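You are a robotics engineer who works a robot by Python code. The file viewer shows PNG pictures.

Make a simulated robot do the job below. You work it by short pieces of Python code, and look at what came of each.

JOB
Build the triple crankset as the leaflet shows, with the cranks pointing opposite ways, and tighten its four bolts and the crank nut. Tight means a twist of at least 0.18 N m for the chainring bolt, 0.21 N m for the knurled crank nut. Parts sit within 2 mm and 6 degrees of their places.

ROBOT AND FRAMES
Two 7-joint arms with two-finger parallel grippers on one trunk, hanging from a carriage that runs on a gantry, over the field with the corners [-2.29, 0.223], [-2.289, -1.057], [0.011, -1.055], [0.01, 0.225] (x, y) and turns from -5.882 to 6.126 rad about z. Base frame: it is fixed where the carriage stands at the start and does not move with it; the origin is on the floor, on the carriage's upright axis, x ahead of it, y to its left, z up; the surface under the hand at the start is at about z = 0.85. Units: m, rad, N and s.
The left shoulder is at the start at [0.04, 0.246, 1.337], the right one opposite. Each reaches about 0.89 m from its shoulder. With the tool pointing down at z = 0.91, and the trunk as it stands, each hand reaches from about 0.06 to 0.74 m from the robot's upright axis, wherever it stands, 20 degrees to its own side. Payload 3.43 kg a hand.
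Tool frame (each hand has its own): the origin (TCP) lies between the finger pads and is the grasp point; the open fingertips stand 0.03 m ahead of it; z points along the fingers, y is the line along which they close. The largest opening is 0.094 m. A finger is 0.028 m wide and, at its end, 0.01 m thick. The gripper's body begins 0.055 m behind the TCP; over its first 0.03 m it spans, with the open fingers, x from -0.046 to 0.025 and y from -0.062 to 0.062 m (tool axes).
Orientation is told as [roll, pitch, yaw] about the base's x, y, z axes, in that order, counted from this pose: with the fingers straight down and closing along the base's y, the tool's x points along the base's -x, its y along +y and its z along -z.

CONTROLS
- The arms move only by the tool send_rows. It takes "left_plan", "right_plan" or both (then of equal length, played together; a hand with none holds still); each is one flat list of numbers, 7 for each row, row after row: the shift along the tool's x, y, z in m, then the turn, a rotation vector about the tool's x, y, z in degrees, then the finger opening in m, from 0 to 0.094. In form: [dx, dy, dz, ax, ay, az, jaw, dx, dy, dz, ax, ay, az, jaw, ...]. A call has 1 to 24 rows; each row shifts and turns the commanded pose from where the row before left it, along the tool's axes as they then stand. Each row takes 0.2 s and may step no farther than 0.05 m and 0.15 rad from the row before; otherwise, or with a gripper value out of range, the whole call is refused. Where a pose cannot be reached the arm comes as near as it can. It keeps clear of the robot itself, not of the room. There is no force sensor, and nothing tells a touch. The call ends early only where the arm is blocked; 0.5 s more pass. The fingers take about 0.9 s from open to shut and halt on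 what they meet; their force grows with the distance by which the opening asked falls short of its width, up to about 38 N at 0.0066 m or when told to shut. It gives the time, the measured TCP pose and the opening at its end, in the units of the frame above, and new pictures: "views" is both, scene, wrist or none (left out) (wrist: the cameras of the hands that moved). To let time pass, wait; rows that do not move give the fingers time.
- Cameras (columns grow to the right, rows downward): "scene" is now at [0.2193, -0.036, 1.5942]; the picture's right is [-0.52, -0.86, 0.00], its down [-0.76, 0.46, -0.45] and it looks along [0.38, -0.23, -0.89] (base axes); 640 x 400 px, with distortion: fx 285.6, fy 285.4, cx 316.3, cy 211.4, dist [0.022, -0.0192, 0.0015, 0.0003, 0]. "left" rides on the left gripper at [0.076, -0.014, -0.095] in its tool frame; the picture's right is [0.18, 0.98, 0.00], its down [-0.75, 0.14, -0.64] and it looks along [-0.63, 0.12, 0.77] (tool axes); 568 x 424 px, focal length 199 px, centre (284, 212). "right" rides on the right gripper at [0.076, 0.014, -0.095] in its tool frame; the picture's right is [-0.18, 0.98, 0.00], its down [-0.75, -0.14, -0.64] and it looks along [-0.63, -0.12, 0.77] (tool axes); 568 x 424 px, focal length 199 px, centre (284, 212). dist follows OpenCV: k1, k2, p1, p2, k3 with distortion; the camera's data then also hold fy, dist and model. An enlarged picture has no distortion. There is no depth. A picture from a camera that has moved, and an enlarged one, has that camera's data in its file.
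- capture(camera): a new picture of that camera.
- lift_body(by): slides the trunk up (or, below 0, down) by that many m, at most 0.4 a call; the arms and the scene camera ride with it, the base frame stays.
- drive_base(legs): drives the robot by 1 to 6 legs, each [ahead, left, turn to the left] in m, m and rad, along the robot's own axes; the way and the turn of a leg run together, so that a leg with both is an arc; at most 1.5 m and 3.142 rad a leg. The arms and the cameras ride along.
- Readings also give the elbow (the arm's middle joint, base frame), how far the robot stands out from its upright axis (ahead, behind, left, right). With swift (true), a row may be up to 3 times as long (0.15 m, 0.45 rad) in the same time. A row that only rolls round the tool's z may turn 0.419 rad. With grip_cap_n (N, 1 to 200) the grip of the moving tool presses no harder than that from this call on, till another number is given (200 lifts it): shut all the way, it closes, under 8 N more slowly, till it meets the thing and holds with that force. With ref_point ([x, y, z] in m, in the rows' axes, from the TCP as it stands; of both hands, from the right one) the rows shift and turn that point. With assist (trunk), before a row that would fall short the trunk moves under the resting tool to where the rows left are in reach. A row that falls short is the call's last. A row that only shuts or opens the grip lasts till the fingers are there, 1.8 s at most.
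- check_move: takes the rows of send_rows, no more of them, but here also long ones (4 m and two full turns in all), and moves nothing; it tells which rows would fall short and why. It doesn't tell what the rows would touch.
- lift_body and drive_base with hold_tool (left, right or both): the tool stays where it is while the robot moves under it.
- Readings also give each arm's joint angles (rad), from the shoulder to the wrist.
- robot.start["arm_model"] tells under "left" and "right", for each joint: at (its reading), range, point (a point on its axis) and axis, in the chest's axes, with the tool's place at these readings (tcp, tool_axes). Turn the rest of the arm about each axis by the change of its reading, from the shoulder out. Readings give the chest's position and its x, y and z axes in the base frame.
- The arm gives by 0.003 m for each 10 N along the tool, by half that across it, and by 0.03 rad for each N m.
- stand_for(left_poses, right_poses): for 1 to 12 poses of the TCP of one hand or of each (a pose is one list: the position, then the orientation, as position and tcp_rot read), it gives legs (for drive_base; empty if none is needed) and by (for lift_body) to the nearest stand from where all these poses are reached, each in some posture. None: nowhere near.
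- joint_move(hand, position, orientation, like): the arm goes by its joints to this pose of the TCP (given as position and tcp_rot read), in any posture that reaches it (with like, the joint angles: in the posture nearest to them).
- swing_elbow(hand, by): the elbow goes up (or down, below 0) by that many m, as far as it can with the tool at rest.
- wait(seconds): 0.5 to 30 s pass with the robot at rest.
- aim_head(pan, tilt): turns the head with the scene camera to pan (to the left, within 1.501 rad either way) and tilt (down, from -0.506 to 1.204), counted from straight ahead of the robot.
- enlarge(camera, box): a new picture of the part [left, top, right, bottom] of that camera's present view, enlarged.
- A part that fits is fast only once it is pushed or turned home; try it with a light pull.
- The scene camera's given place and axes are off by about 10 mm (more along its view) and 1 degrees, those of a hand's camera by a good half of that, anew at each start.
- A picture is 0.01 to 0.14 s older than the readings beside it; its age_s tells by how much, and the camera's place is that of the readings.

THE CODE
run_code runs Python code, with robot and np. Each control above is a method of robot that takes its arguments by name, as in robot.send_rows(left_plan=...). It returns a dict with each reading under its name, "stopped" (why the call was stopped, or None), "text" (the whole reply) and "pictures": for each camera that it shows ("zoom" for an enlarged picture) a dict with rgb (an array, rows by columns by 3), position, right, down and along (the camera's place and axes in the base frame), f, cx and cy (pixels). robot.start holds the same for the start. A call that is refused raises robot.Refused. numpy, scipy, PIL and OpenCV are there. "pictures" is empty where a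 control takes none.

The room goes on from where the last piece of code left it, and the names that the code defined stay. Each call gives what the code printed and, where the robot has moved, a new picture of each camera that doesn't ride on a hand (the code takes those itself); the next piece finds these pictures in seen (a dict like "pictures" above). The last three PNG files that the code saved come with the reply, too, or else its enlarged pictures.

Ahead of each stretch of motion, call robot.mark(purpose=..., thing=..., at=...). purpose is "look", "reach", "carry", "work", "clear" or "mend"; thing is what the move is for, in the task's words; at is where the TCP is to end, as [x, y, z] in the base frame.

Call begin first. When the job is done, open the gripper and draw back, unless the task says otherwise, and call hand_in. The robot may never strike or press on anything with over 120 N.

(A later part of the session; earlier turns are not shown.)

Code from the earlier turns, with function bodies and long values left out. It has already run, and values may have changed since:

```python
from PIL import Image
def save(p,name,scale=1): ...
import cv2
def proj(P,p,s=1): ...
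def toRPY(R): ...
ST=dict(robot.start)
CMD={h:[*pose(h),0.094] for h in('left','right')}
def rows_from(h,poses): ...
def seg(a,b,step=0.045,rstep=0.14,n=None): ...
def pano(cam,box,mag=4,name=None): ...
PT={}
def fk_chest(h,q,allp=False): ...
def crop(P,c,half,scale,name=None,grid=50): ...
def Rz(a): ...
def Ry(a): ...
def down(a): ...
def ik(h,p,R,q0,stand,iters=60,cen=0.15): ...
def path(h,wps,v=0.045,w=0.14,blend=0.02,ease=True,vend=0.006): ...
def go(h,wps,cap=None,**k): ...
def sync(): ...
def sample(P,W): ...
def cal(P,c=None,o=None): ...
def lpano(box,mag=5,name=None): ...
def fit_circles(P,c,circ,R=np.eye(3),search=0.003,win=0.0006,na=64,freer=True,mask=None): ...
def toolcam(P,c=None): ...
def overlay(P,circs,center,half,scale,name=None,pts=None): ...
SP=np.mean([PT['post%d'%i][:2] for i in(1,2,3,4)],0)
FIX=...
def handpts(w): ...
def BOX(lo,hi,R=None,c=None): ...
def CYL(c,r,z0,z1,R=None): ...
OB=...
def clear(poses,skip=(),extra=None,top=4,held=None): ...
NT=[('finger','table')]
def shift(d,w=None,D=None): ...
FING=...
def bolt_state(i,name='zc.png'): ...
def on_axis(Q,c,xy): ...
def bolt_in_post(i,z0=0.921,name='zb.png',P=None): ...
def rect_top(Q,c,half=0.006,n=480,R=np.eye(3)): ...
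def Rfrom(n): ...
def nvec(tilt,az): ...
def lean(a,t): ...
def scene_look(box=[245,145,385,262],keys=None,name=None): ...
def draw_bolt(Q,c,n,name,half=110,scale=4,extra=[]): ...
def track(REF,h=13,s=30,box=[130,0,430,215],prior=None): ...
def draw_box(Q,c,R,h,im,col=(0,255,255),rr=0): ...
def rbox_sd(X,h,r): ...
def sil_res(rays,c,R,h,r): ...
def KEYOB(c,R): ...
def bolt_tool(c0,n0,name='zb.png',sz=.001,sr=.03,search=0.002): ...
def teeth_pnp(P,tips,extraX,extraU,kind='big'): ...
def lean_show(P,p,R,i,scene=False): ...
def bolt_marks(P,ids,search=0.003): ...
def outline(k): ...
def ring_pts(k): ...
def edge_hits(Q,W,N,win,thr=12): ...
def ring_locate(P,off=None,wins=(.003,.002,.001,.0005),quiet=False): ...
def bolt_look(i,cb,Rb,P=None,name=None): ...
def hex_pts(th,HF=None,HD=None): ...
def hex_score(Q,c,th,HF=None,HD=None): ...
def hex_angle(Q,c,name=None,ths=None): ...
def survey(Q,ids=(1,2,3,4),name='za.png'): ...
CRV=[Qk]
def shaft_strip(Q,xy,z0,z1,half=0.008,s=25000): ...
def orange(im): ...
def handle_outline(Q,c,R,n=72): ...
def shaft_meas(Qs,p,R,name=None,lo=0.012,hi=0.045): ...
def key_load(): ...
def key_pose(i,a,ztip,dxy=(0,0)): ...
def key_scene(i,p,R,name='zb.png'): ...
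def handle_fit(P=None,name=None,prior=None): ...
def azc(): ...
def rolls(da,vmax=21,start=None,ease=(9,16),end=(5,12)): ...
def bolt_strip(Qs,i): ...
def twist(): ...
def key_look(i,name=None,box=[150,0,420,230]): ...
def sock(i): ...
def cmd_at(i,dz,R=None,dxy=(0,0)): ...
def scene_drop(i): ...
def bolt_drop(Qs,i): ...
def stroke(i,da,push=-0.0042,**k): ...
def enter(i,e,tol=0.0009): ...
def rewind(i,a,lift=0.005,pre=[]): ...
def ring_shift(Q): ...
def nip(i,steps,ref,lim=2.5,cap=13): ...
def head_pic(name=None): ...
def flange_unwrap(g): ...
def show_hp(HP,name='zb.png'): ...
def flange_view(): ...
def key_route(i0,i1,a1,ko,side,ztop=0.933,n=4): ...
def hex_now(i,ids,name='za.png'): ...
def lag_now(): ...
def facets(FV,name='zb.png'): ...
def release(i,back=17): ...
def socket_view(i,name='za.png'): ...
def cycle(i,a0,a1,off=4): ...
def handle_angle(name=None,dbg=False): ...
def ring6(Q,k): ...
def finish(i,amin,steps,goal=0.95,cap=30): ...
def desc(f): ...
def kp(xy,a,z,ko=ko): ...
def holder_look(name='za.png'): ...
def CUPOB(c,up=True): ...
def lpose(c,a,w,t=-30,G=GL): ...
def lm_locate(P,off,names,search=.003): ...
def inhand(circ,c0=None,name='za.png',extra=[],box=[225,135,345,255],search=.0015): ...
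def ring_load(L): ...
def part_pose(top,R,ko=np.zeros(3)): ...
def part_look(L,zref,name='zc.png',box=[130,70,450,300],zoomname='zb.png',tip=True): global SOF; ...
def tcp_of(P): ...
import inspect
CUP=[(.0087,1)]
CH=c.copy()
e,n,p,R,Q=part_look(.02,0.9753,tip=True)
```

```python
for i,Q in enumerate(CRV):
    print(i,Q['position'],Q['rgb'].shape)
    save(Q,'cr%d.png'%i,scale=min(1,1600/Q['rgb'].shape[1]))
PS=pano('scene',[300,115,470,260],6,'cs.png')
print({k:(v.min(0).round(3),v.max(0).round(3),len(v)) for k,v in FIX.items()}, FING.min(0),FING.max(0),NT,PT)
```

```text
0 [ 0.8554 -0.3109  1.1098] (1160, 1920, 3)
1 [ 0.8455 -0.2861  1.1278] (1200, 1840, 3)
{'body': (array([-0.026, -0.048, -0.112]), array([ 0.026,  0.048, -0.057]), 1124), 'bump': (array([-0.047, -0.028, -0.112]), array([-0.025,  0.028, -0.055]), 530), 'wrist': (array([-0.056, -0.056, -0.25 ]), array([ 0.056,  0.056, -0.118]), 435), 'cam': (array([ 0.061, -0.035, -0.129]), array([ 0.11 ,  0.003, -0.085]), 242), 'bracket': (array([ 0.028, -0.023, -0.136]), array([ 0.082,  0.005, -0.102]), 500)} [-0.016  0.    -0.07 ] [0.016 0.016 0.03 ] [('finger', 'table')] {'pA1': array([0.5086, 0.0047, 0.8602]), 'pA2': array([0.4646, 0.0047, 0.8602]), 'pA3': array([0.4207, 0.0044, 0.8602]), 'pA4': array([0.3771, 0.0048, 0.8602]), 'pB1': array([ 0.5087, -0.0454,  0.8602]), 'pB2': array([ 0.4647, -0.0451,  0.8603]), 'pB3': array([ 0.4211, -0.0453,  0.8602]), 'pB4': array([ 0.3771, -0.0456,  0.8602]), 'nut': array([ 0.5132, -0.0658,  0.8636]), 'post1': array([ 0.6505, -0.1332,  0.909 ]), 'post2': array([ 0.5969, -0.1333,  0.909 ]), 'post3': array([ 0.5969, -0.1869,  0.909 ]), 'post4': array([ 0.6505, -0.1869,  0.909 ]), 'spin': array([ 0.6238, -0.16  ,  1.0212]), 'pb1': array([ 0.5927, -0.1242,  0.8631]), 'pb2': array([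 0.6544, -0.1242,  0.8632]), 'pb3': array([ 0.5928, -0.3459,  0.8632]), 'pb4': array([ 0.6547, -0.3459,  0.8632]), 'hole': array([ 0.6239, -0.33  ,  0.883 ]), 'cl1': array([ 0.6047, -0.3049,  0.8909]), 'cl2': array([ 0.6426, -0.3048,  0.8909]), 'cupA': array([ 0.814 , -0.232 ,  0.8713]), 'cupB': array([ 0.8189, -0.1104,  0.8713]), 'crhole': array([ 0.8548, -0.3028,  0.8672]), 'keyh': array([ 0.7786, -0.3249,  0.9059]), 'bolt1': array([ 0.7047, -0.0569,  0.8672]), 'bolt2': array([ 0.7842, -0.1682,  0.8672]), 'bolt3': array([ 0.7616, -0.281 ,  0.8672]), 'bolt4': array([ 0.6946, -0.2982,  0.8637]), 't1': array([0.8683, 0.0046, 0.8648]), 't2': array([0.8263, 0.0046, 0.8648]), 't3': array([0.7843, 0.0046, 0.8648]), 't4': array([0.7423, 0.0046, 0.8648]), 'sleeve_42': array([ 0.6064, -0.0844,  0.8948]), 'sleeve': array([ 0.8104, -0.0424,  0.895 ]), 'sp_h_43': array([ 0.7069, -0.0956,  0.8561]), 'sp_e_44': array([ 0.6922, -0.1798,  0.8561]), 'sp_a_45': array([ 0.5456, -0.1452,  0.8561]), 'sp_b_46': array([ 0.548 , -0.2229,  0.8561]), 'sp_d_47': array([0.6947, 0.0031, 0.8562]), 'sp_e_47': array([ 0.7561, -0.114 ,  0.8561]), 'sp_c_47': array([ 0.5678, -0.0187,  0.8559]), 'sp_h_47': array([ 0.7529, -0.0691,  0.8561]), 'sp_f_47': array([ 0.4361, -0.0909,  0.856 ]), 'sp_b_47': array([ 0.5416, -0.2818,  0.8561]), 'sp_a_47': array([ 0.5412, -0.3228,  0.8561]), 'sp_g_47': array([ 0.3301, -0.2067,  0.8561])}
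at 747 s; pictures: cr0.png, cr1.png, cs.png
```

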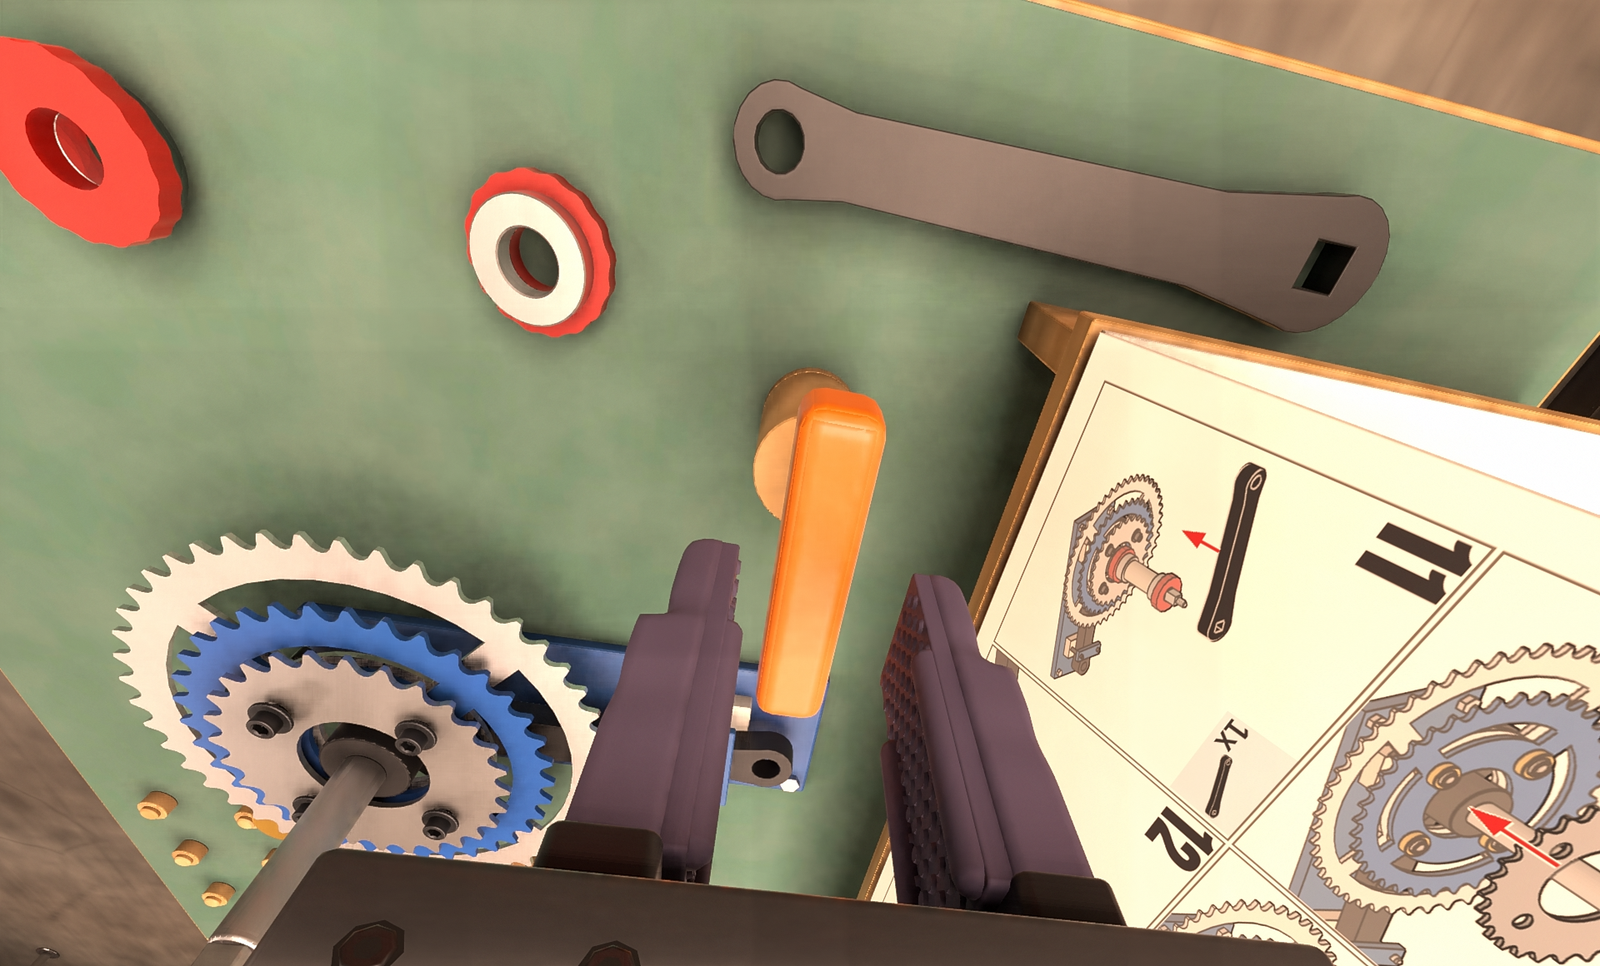

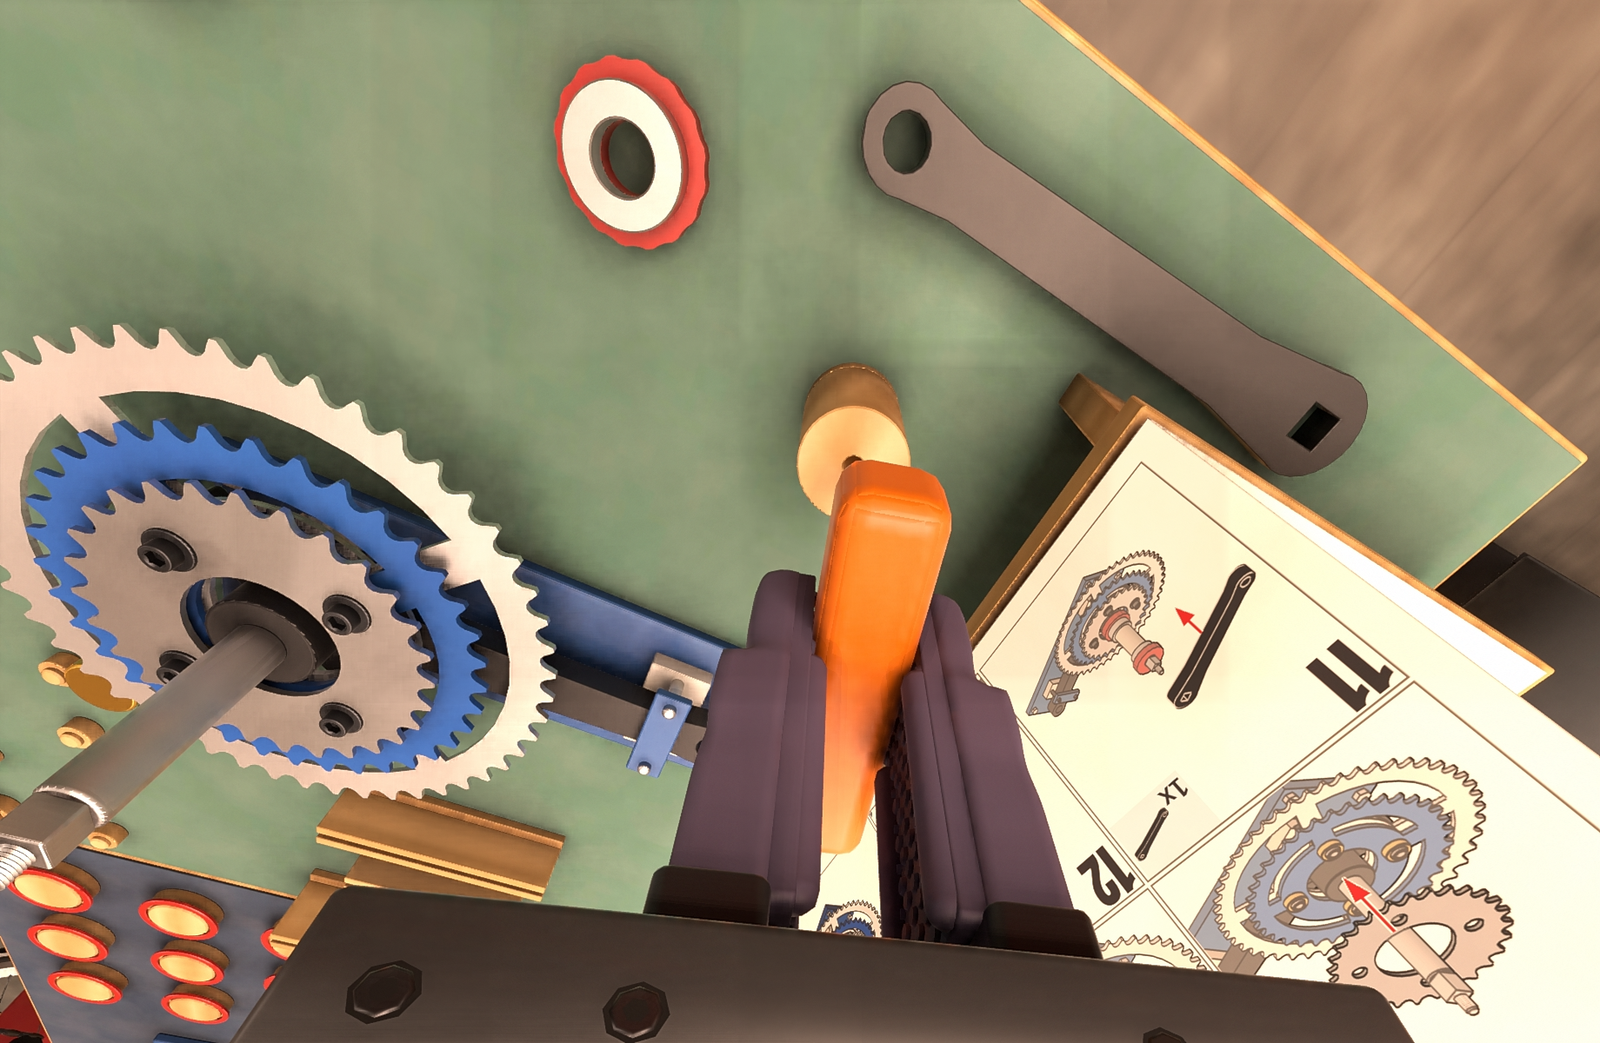

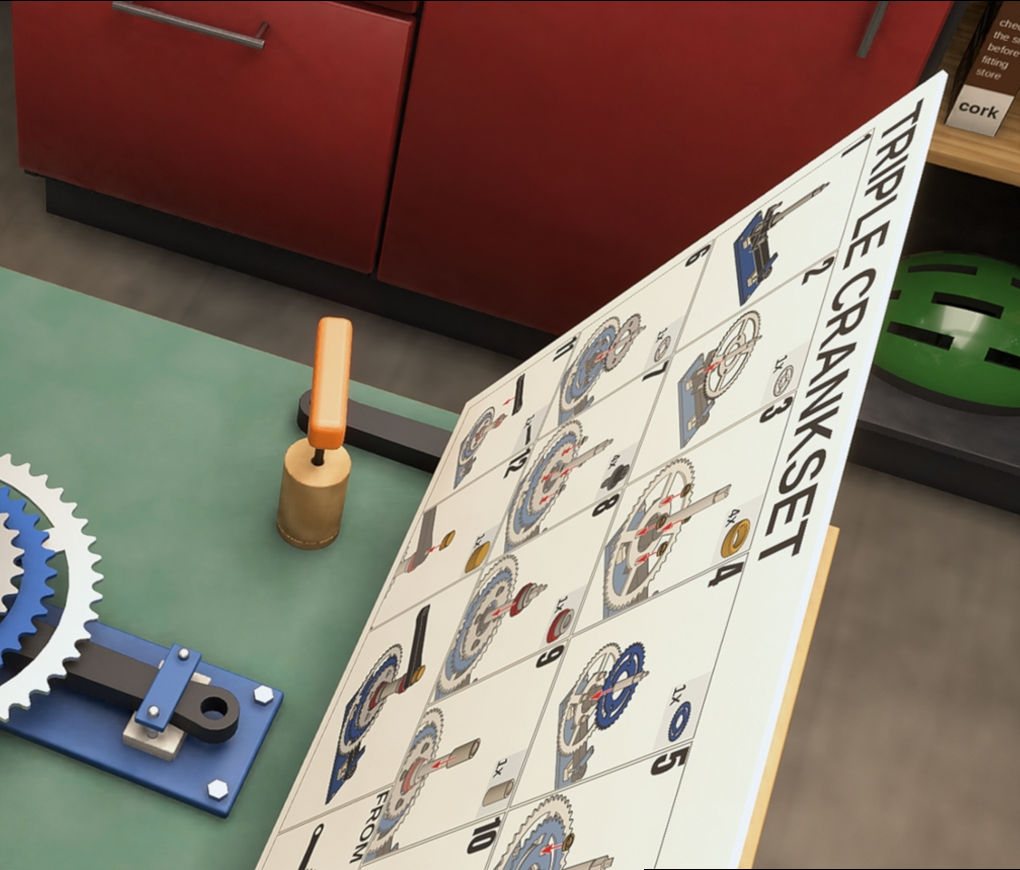

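```python
def ortho(Q,x0,x1,y0,y1,z,s=6000,grid=.01):
    # picture: right = -y, up = +x
    ys=y1-np.arange(int((y1-y0)*s))/s;xs=x1-np.arange(int((x1-x0)*s))/s
    Y,X=np.meshgrid(ys,xs);W=np.stack([X,Y,np.full_like(X,z)],-1)
    uv=proj(Q,W.reshape(-1,3)).reshape(*X.shape,2).astype(np.float32)
    im=cv2.remap(Q['rgb'],uv[...,0],uv[...,1],cv2.INTER_CUBIC).copy()
    if grid:
        for y in np.arange(np.ceil(y0/grid)*grid,y1,grid):
            u=int((y1-y)*s);cv2.line(im,(u,0),(u,8),(255,255,0),1);cv2.putText(im,'%d'%round(y*1000),(u-18,20),0,.38,(255,255,0),1)
        for x in np.arange(np.ceil(x0/grid)*grid,x1,grid):
            v=int((x1-x)*s);cv2.line(im,(0,v),(8,v),(255,255,0),1);cv2.putText(im,'%d'%round(x*1000),(10,v+4),0,.38,(255,255,0),1)
    return im
ims=[ortho(Q,.82,.89,-.50,-.28,.867,s=7000) for Q in CRV]
Image.fromarray(np.vstack(ims)).save('o.png')
a=crop(CRV[0],proj(CRV[0],np.array([.8547,-.473,.867])),110,4,'oa.png') if False else None
for i,Q in enumerate(CRV):
    u=proj(Q,np.array([.8547,-.473,.867])).astype(int);im=Q['rgb'][u[1]-110:u[1]+110,u[0]-110:u[0]+110]
    im=np.clip((im/255.)**.6*255,0,255).astype(np.uint8)
    ims[i]=cv2.resize(im,None,fx=4,fy=4,interpolation=cv2.INTER_CUBIC)
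Image.fromarray(np.hstack(ims)).save('o2.png')
```

```text
at 747 s; pictures: o.png, o2.png
```

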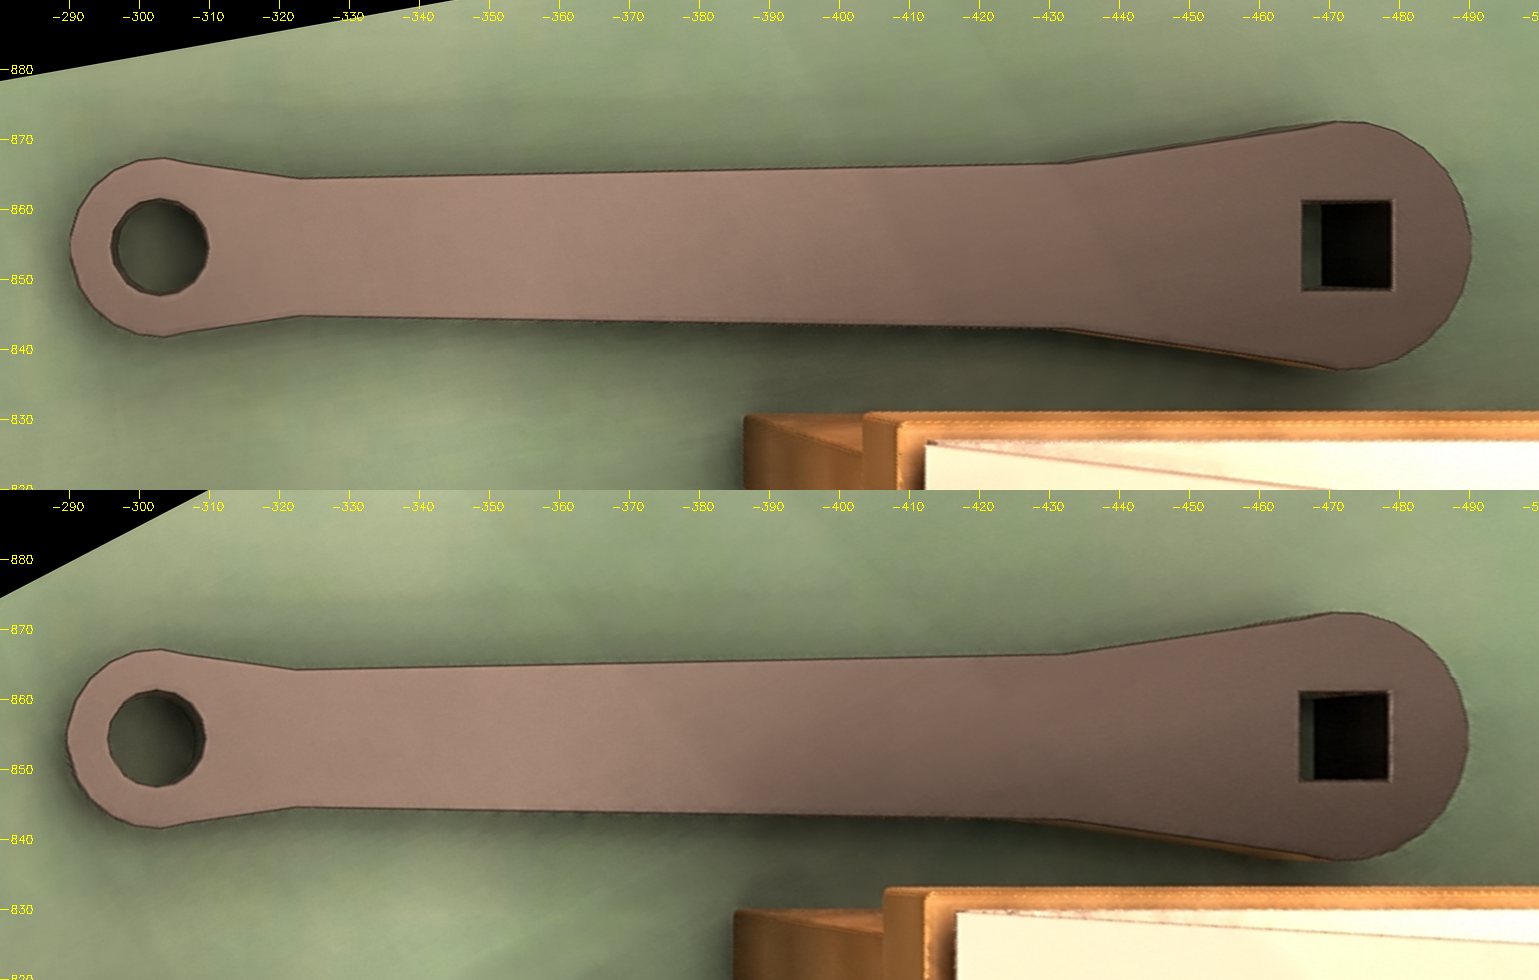

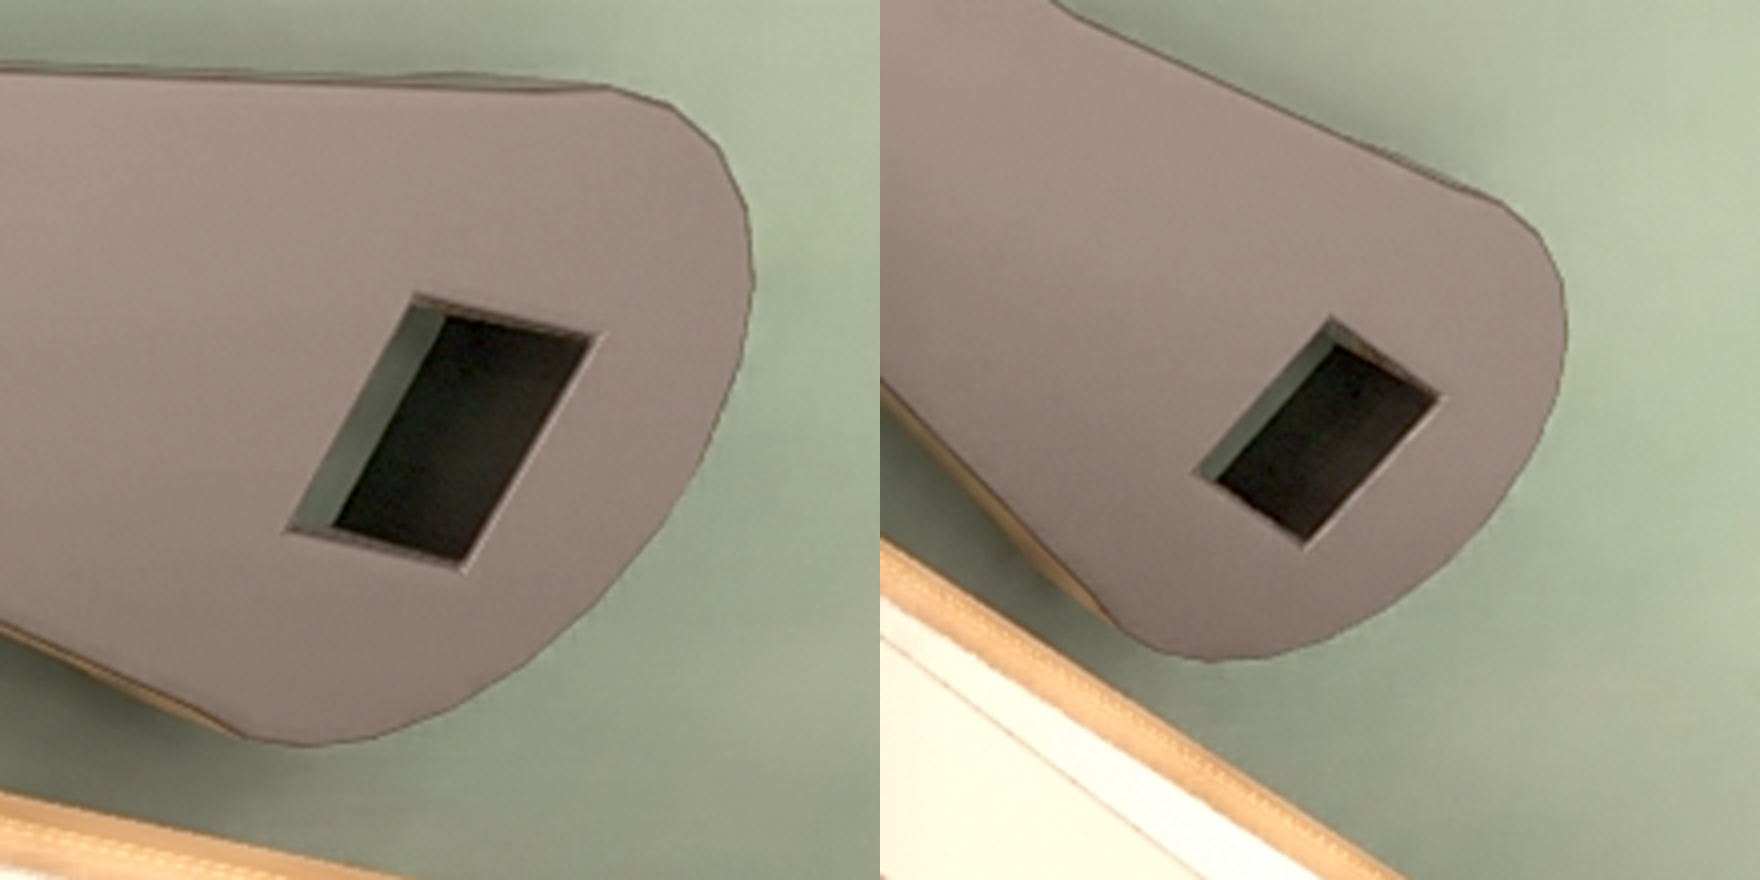

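```python
CRP=np.array([.8546,-.3025,.867])
Rg=down(-90)
gC=np.array([.8547,-.364,.8845])
for y in (-.356,-.36,-.364,-.368):
    print(y,end='');clear([(np.r_[gC[0],y,z],Rg,.034) for z in np.linspace(gC[2],1.02,15)],NT+[('finger','crankL')],top=5)
p0,R0,_=CMD['left']
hov=(gC+[-.002,0.003,.075],Rg,.036)
wps=[(p0+[0.004,0,.055],R0,.056),(np.array([.74,-.215,1.085]),lean(-25,-15),.045),(np.array([.85,-.335,1.05]),down(-85),.036),hov]
CM0=list(CMD['left']);CMD['left']=[p0+[0,0,.001],R0,.056]
ps=path('left',wps,blend=.035);dense=[]
for a,b in zip([tuple(CMD['left'])]+ps,ps): dense+=seg(a,b,n=3)
clear(dense,NT,top=6);print(len(ps))
CMD['left']=CM0
print(robot.check_move(left_plan=rows_from('left',ps+[(gC,Rg,.034)]))['text'][:600])
fin=(np.r_[SP[0],SP[1]+.1085,.9953+.016+.0175],Rg,.02)
print(robot.check_move(left_plan=rows_from('left',ps[::2]+[hov,(gC,Rg,.034),(gC+[0,0.01,.2],Rg,.02),(fin[0]+[0,0,.05],Rg,.02),fin]))['text'][:600])
```

```text
-0.356  clearance mm: body/key 4.6@2, bump/key 8.8@3, body/board 13.8@0, cam/board 15.0@0, body/easel 15.3@0
-0.36  clearance mm: body/key 8.4@2, bump/key 8.8@3, body/board 10.3@0, finger/easel 13.0@0, body/easel 14.5@0
-0.364  clearance mm: body/board 6.9@0, bump/key 8.9@3, finger/easel 9.0@0, finger/board 11.0@5, body/key 12.2@2
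-0.368  clearance mm: body/board 3.4@0, finger/easel 5.0@0, finger/board 7.0@5, bump/key 9.2@3, body/easel 14.5@0
  clearance mm: finger/cupBseat 4.7@1, finger/easel 12.3@56, finger/key 13.3@46, finger/board 14.4@56, finger/spindle 16.9@4, finger/sleeveseat 17.9@0
19
left hand would fall short: row 17, 18, 19, 20 (row 17: joint 1 at its end (1 is at the shoulder); short by 0.022 m and 0.017 rad; another posture of the arm reaches the last pose; with assist the robot looks for a place from which the rows are in reach)
left hand would fall short: row 9, 10, 11, 12, 13 (row 9: joint 1 at its end (1 is at the shoulder); short by 0.021 m and 0.017 rad; another posture of the arm reaches the last pose; with assist the robot looks for a place from which the rows are in reach)
at 747 s; pictures: scene
```

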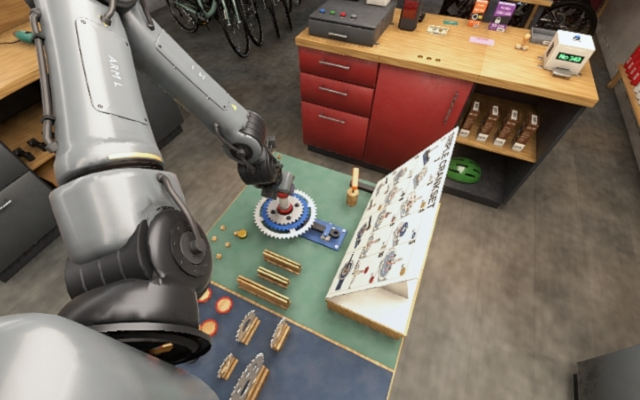

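```python
AM=robot.start['arm_model']['left']
print(AM)
print({k:v for k,v in ST.items() if k not in('pictures','text')})
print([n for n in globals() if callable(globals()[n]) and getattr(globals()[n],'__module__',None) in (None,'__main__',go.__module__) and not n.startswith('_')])
print(robot.stand_for(left_poses=[list(gC)+list(toRPY(Rg)),list(hov[0])+list(toRPY(Rg)),list(fin[0])+list(toRPY(Rg))])['text'])
```

```text
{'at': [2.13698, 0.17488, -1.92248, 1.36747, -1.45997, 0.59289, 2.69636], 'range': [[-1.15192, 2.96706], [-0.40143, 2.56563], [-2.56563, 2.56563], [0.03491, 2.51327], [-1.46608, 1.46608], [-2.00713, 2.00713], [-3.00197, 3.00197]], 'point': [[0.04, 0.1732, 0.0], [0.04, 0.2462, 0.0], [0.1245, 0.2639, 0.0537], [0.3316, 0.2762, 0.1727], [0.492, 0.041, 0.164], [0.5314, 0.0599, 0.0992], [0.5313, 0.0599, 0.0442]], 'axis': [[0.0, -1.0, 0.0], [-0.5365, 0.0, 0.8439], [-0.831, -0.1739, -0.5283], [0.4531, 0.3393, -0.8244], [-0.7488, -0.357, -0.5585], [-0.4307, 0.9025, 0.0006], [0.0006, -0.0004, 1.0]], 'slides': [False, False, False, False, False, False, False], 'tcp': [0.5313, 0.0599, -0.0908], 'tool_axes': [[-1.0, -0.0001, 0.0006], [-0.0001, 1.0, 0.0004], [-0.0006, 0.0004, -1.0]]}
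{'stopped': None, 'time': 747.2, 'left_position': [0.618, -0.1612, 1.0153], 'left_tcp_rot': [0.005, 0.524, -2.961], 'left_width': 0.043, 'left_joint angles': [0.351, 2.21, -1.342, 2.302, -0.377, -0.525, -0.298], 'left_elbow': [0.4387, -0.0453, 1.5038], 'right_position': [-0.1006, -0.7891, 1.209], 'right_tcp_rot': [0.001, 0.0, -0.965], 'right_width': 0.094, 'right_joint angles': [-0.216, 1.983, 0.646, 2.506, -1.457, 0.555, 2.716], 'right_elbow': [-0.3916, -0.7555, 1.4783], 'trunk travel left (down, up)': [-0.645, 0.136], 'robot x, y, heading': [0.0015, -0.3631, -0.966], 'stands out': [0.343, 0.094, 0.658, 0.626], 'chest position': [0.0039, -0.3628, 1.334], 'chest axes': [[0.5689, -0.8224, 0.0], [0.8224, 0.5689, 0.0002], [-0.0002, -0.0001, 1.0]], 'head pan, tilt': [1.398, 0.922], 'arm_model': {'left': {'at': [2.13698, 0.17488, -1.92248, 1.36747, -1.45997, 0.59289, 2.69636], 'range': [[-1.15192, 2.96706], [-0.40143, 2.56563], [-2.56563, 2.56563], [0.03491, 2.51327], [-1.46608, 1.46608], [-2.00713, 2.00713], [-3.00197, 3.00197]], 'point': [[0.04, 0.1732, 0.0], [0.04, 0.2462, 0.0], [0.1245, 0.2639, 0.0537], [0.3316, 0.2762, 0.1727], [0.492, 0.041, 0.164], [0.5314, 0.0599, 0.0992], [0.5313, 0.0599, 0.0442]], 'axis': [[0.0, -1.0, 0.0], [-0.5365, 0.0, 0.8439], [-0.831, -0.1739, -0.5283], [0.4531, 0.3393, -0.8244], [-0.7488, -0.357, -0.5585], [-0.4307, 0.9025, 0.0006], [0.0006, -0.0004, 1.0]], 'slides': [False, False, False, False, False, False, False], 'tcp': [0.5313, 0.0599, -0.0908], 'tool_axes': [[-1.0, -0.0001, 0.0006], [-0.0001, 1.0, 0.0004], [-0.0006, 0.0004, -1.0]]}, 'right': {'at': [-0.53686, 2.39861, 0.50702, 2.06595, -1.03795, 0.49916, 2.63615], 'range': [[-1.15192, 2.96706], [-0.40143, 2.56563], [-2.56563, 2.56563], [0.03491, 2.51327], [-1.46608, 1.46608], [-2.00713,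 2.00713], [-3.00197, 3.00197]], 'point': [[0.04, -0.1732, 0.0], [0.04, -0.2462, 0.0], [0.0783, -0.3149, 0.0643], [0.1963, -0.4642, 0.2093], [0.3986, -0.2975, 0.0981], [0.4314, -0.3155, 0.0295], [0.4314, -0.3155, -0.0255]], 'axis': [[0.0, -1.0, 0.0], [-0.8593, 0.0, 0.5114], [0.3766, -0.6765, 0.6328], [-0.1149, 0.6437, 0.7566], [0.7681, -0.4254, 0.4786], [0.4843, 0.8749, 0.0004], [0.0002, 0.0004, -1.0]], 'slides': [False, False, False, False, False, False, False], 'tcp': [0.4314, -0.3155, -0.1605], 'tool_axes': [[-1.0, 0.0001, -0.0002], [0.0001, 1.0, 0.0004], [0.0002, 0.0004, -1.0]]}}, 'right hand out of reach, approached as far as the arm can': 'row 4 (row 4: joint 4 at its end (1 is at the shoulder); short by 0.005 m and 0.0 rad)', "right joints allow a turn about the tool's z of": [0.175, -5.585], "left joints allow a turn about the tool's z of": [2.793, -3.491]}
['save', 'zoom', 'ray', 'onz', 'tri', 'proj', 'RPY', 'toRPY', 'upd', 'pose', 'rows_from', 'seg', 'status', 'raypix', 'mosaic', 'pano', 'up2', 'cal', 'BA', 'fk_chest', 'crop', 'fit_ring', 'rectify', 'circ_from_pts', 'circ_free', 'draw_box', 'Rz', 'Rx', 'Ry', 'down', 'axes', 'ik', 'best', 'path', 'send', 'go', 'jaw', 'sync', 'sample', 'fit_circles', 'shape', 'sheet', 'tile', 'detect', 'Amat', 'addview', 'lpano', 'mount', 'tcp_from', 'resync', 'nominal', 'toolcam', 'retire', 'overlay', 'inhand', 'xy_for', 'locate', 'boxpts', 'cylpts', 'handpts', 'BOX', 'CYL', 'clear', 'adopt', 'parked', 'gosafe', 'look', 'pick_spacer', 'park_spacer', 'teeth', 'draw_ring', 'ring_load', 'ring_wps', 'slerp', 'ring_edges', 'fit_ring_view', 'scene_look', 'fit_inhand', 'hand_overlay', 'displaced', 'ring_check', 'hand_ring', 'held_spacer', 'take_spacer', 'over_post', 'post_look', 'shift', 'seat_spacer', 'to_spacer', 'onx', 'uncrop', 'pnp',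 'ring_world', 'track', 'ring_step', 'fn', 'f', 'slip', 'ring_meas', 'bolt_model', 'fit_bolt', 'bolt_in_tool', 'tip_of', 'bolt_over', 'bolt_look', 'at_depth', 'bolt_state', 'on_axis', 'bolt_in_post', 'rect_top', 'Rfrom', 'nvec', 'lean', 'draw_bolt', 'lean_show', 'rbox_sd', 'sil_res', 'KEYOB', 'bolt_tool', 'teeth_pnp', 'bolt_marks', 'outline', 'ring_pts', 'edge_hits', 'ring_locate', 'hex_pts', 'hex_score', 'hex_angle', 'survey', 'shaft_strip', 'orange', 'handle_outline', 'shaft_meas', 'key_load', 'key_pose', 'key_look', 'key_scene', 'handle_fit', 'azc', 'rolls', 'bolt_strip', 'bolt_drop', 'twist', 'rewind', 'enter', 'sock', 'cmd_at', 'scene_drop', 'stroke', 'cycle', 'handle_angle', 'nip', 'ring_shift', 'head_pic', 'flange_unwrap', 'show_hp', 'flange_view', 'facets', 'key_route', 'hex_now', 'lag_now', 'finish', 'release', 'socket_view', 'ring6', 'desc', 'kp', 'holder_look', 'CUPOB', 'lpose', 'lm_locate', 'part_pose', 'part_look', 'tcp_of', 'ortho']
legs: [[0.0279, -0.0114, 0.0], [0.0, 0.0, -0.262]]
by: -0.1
at 747 s; pictures: scene
```

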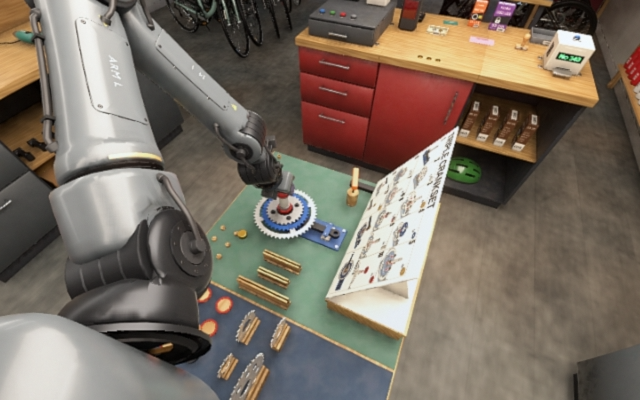

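```python
def chk(ps):
    t=robot.check_move(left_plan=rows_from('left',ps))['text'];return t[:330]
print(chk([ps[3],ps[7],ps[11],ps[14],(np.r_[gC[:2],1.0],Rg,.03)]))
for name,via in [('a',[ps[3],(np.array([.76,-.2,1.08]),down(0),.04),(np.array([.85,-.27,1.0]),down(-45),.04)]),
                 ('b',[ps[3],(np.array([.76,-.15,1.05]),down(0),.04),(np.array([.85,-.2,.95]),down(-90),.04)])]:
    print(name,chk(via+[hov,(gC,Rg,.03)]))
for t in (5,10,15):
    print(t,chk([ps[3],ps[7],ps[11],(hov[0],Ry(-t)@Rg,.03),(gC,Ry(-t)@Rg,.03)]))
```

```text
left hand would fall short: row 5 (row 5: joint 1 at its end (1 is at the shoulder); short by 0.007 m and 0.017 rad; another posture of the arm reaches the last pose; with assist the robot looks for a place from which the rows are in reach)
a left hand would fall short: row 4, 5 (row 4: joint 1 at its end (1 is at the shoulder); short by 0.057 m and 0.436 rad; another posture of the arm reaches the last pose; with assist the robot looks for a place from which the rows are in reach)
b every row is in reach
5 left hand would fall short: row 4, 5 (row 4: joint 1 at its end (1 is at the shoulder); short by 0.016 m and 0.052 rad; another posture of the arm reaches the last pose; with assist the robot looks for a place from which the rows are in reach)
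10 left hand would fall short: row 4, 5 (row 4: joint 1 at its end (1 is at the shoulder); short by 0.005 m and 0.017 rad; another posture of the arm reaches the last pose; with assist the robot looks for a place from which the rows are in reach)
15 left hand would fall short: row 5 (row 5: joint 1 at its end (1 is at the shoulder); short by 0.068 m and 0.0 rad; another posture of the arm reaches the last pose; with assist the robot looks for a place from which the rows are in reach)
at 747 s; pictures: scene
```

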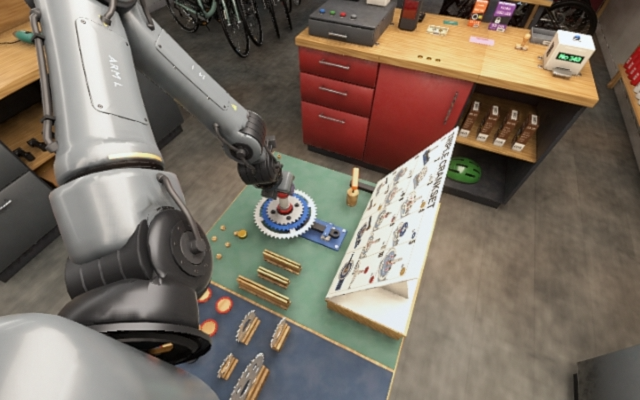

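```python
def plan_from(start,wps,**k):
    CM0=list(CMD['left']);CMD['left']=list(start)
    try: return path('left',wps,**k)
    finally: CMD['left']=CM0
st=(p0+[0,0,.001],R0,.056)
def route(v1,v2,a1=-30,a2=-75):
    return plan_from(st,[(p0+[0.004,0,.052],R0,.056),(np.array(v1),lean(a1,-12),.045),(np.array(v2),down(a2),.036),(np.array([.856,-.352,1.005]),down(-90),.036),hov],blend=.035)
for v1,v2 in [([.76,-.16,1.055],[.856,-.24,1.01]),([.76,-.16,1.055],[.856,-.2,1.0]),([.76,-.15,1.04],[.85,-.17,.98]),([.76,-.14,1.03],[.85,-.16,.96]),([.76,-.18,1.055],[.856,-.27,1.01])]:
    ps=route(v1,v2);print(v1,v2,len(ps),chk((ps+[(gC,Rg,.034)])[-24:] if len(ps)<24 else ps[::2]+[hov,(gC,Rg,.034)])[:150])
stand=[0.0039,-0.3628,1.334,np.degrees(-0.966)]
for nm,P_ in [('grasp',gC),('hov',hov[0]),('fin',fin[0])]:
    for q0 in ([1.2,.8,-2,.6,0,0,-1.5],[2.2,1.0,-2.4,1.8,0,0,-1.5],[.3,2.2,-1.3,2,0,0,-1.5]):
        q,e,m=ik('left',P_,Rg,q0,stand,80);pp,RR,pts,ax=fk_chest('left',q,True)
        print(nm,q.round(2),round(e,4),round(m,2),'elbow',(Rz(stand[3])@pts[3]+stand[:3]).round(2))
```

```text
[0.76, -0.16, 1.055] [0.856, -0.24, 1.01] 19 left hand would fall short: row 16, 17, 18, 19, 20 (row 16: joint 1 at its end (1 is at the shoulder); short by 0.013 m and 0.017 rad; another posture
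[0.76, -0.16, 1.055] [0.856, -0.2, 1.0] 20 left hand would fall short: row 17, 18, 19, 20, 21 (row 17: joint 1 at its end (1 is at the shoulder); short by 0.013 m and 0.017 rad; another posture
[0.76, -0.15, 1.04] [0.85, -0.17, 0.98] 21 left hand would fall short: row 18, 19, 20, 21, 22 (row 18: joint 1 at its end (1 is at the shoulder); short by 0.015 m and 0.017 rad; another posture
[0.76, -0.14, 1.03] [0.85, -0.16, 0.96] 21 left hand would fall short: row 18, 19, 20, 21, 22 (row 18: joint 1 at its end (1 is at the shoulder); short by 0.018 m and 0.017 rad; another posture
[0.76, -0.18, 1.055] [0.856, -0.27, 1.01] 19 left hand would fall short: row 16, 17, 18, 19, 20 (row 16: joint 1 at its end (1 is at the shoulder); short by 0.013 m and 0.035 rad; another posture
Traceback (most recent call last):
  File "code286", line 13, in <module>
    q,e,m=ik('left',P_,Rg,q0,stand,80);pp,RR,pts,ax=fk_chest('left',q,True)
          ~~^^^^^^^^^^^^^^^^^^^^^^^^^^
  File "code17", line 13, in ik
    pp,RR,pts,ax=fk_chest(h,q,True)
                 ~~~~~~~~^^^^^^^^^^
  File "code11", line 37, in fk_chest
    m=AM[h];R=np.eye(3);t=np.zeros(3);pts=[];axs=[]
      ~~^^^
KeyError: 'left'
at 747 s; pictures: scene
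```

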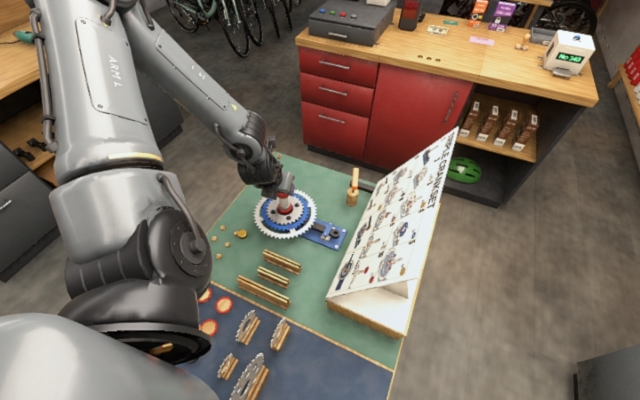

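```python
AM=robot.start['arm_model']
def show(P_,R_,stand,seeds,nm=''):
    for q0 in seeds:
        q,e,m=ik('left',P_,R_,q0,stand,80);pp,RR,pts,ax=fk_chest('left',q,True)
        print(nm,q.round(2),round(e,4),round(m,2),'elbow',(Rz(stand[3])@pts[3]+stand[:3]).round(2))
S3=([1.2,.8,-2,.6,0,0,-1.5],[2.2,1.0,-2.4,1.8,0,0,-1.5],[.3,2.2,-1.3,2,0,0,-1.5])
for nm,P_ in [('grasp',gC),('hov',hov[0]),('fin',fin[0])]: show(P_,Rg,stand,S3,nm)
def simik(ps,q,stand):
    out=[]
    for p,R,_ in ps:
        q,e,m=ik('left',p,R,q,stand,8,cen=0.0);out.append(np.r_[q,e])
    return np.array(out)
q0=np.array(ST['left_joint angles'])
ps=route([.76,-.16,1.055],[.856,-.24,1.01]);dense=[]
for a,b in zip([st]+ps,ps+[(gC,Rg,.03)]): dense+=seg(a,b,n=3)
print(simik(dense,q0,stand)[::4].round(2))
```

```text
grasp [ 1.29  0.78 -2.54  0.35 -0.66  0.9  -2.03] 0.0 0.02 elbow [ 0.55 -0.32  1.24]
grasp [ 1.29  0.78 -2.54  0.35 -0.66  0.9  -2.03] 0.0 0.02 elbow [ 0.55 -0.32  1.24]
grasp [ 0.91  0.79  0.2   0.17 -0.76 -1.17 -3.  ] 0.2395 0.0 elbow [ 0.55 -0.28  1.21]
hov [ 1.52  0.89 -2.36  0.51 -1.05  0.68 -2.36] 0.0 0.21 elbow [ 0.56 -0.3   1.3 ]
hov [ 1.52  0.89 -2.36  0.51 -1.05  0.68 -2.36] 0.0 0.21 elbow [ 0.56 -0.3   1.3 ]
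hov [-1.15  2.32 -0.09  0.92 -0.17  0.84 -1.55] 0.1206 0.0 elbow [ 0.56 -0.3   1.4 ]
fin [ 0.7   2.23 -1.5   1.86 -0.8   0.29 -2.41] 0.0 0.34 elbow [0.4  0.   1.47]
fin [ 0.73  2.22 -1.51  1.85 -0.82  0.29 -2.42] 0.0 0.34 elbow [0.4  0.01 1.47]
fin [ 0.02  2.29 -1.4   1.9  -0.16  0.4  -2.12] 0.0 0.27 elbow [ 0.46 -0.1   1.54]
[[ 0.35  2.21 -1.33  2.32 -0.39 -0.53 -0.29  0.  ]
 [ 0.36  2.29 -1.29  2.33 -0.43 -0.45 -0.29  0.  ]
 [ 0.37  2.33 -1.25  2.26 -0.43 -0.28 -0.41  0.  ]
 [ 0.34  2.28 -1.22  2.1  -0.41 -0.09 -0.6   0.  ]
 [ 0.28  2.22 -1.16  1.93 -0.42  0.11 -0.79  0.  ]
 [ 0.18  2.15 -1.06  1.73 -0.45  0.31 -0.98  0.  ]
 [ 0.03  2.08 -0.91  1.57 -0.5   0.43 -1.17  0.  ]
 [-0.19  2.03 -0.7   1.43 -0.55  0.51 -1.34  0.  ]
 [-0.49  2.03 -0.47  1.28 -0.55  0.61 -1.49  0.  ]
 [-0.79  2.08 -0.3   1.13 -0.48  0.73 -1.59  0.  ]
 [-1.    2.16 -0.21  1.02 -0.4   0.83 -1.64  0.  ]
 [-1.11  2.25 -0.14  0.98 -0.35  0.85 -1.66  0.  ]
 [-1.15  2.3  -0.09  0.93 -0.27  0.86 -1.63  0.05]
 [-1.15  2.32 -0.1   0.92 -0.19  0.85 -1.56  0.1 ]
 [-1.15  2.33 -0.11  0.92 -0.14  0.84 -1.52  0.12]]
at 747 s; pictures: none, as the robot has not moved
```

```python
def dens(st,ps,n=3):
    d=[]
    for a,b in zip([st]+ps,ps): d+=seg(a,b,n=n)
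    return d
def thin(ps,n=24):
    idx=np.unique(np.round(np.linspace(0,len(ps)-1,min(n,len(ps)))).astype(int));return [ps[i] for i in idx]
hov=(np.array([.853,-.361,.93]),Rg,.034)
def route2(v1,v2,v3,a1=-25,a2=-75):
    return plan_from(st,[(p0+[0.004,0,.052],R0,.056),(np.array(v1),lean(a1,-10),.04),(np.array(v2),down(a2),.025),(np.array(v3),down(-90),.02),(hov[0]+[0,.005,.01],Rg,.03),hov],blend=.035)
for v1,v2,v3 in [([.76,-.15,1.05],[.85,-.2,.95],[.856,-.3,.945]),([.76,-.16,1.05],[.855,-.2,.97],[.858,-.3,.95]),([.76,-.14,1.04],[.855,-.17,.94],[.858,-.3,.94]),([.76,-.17,1.05],[.855,-.23,.96],[.858,-.3,.945]),([.77,-.12,1.03],[.86,-.13,.94],[.86,-.28,.94])]:
    ps=route2(v1,v2,v3);print(v1,v2,len(ps),chk(thin(ps+[(gC,Rg,.034)]))[:150])
    Qs=simik(dens(st,ps+[(gC,Rg,.03)]),q0,stand);print(Qs[2::3][[5,8,10,11,12,13,14,15,16,-2,-1]].round(2)[:,[0,1,2,3,7]].tolist())
```

```text
[0.76, -0.15, 1.05] [0.85, -0.2, 0.95] 20 left hand would fall short: row 15, 16, 17, 18, 19, 20, 21 (row 15: joint 1 at its end (1 is at the shoulder); short by 0.033 m and 0.105 rad; another
[[0.24, 2.19, -1.12, 1.84, 0.0], [-0.08, 2.01, -0.83, 1.47, 0.0], [-0.47, 1.94, -0.5, 1.26, 0.0], [-0.73, 1.96, -0.32, 1.16, 0.0], [-0.98, 2.0, -0.2, 1.04, 0.0], [-1.15, 2.05, -0.12, 0.95, 0.01], [-1.15, 2.12, -0.11, 0.93, 0.07], [-1.15, 2.2, -0.12, 0.92, 0.11], [-1.15, 2.27, -0.1, 0.91, 0.14], [-1.15, 2.32, -0.09, 0.89, 0.19], [-1.15, 2.31, -0.05, 0.86, 0.28]]
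[0.76, -0.16, 1.05] [0.855, -0.2, 0.97] 20 left hand would fall short: row 15, 16, 17, 18, 19, 20, 21 (row 15: joint 1 at its end (1 is at the shoulder); short by 0.015 m and 0.052 rad; another
[[0.24, 2.18, -1.1, 1.85, 0.0], [-0.09, 2.02, -0.8, 1.47, 0.0], [-0.47, 1.97, -0.49, 1.26, 0.0], [-0.71, 1.98, -0.35, 1.15, 0.0], [-0.94, 2.02, -0.24, 1.04, 0.0], [-1.11, 2.07, -0.16, 0.95, 0.0], [-1.15, 2.13, -0.12, 0.92, 0.05], [-1.15, 2.2, -0.11, 0.91, 0.1], [-1.15, 2.27, -0.1, 0.91, 0.14], [-1.15, 2.32, -0.09, 0.89, 0.19], [-1.15, 2.31, -0.05, 0.86, 0.28]]
[0.76, -0.14, 1.04] [0.855, -0.17, 0.94] 20 left hand would fall short: row 14, 15, 16, 17, 18, 19, 20, 21 (row 14: joint 1 at its end (1 is at the shoulder); short by 0.024 m and 0.105 rad; ano
[[0.23, 2.16, -1.14, 1.8, 0.0], [-0.12, 1.97, -0.83, 1.4, 0.0], [-0.59, 1.9, -0.42, 1.16, 0.0], [-0.9, 1.93, -0.24, 1.04, 0.0], [-1.15, 1.98, -0.12, 0.92, 0.01], [-1.15, 2.05, -0.13, 0.88, 0.09], [-1.15, 2.13, -0.14, 0.9, 0.11], [-1.15, 2.2, -0.13, 0.9, 0.13], [-1.15, 2.27, -0.11, 0.9, 0.15], [-1.15, 2.32, -0.09, 0.89, 0.19], [-1.15, 2.31, -0.05, 0.86, 0.28]]
[0.76, -0.17, 1.05] [0.855, -0.23, 0.96] 19 left hand would fall short: row 14, 15, 16, 17, 18, 19, 20 (row 14: joint 1 at its end (1 is at the shoulder); short by 0.012 m and 0.052 rad; another
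[[0.22, 2.16, -1.06, 1.82, 0.0], [-0.17, 1.99, -0.7, 1.44, 0.0], [-0.63, 1.97, -0.34, 1.23, 0.0], [-0.88, 2.01, -0.21, 1.11, 0.0], [-1.1, 2.07, -0.12, 0.99, 0.0], [-1.15, 2.13, -0.09, 0.92, 0.06], [-1.15, 2.2, -0.11, 0.91, 0.11], [-1.15, 2.27, -0.1, 0.91, 0.14], [-1.15, 2.3, -0.1, 0.9, 0.16], [-1.15, 2.32, -0.09, 0.89, 0.19], [-1.15, 2.31, -0.05, 0.86, 0.28]]
[0.77, -0.12, 1.03] [0.86, -0.13, 0.94] 21 left hand would fall short: row 13, 14, 15, 16, 17, 18, 19, 20, 21, 22 (row 13: joint 1 at its end (1 is at the shoulder); short by 0.003 m and 0.017 
[[0.23, 2.14, -1.17, 1.75, 0.0], [-0.12, 1.94, -0.87, 1.33, 0.0], [-0.6, 1.87, -0.46, 1.09, 0.0], [-0.92, 1.9, -0.27, 0.97, 0.0], [-1.15, 1.94, -0.15, 0.84, 0.04], [-1.15, 2.0, -0.16, 0.81, 0.11], [-1.15, 2.07, -0.17, 0.85, 0.11], [-1.15, 2.14, -0.15, 0.88, 0.12], [-1.15, 2.2, -0.13, 0.89, 0.13], [-1.15, 2.32, -0.09, 0.89, 0.19], [-1.15, 2.31, -0.05, 0.86, 0.28]]
at 747 s; pictures: scene
```

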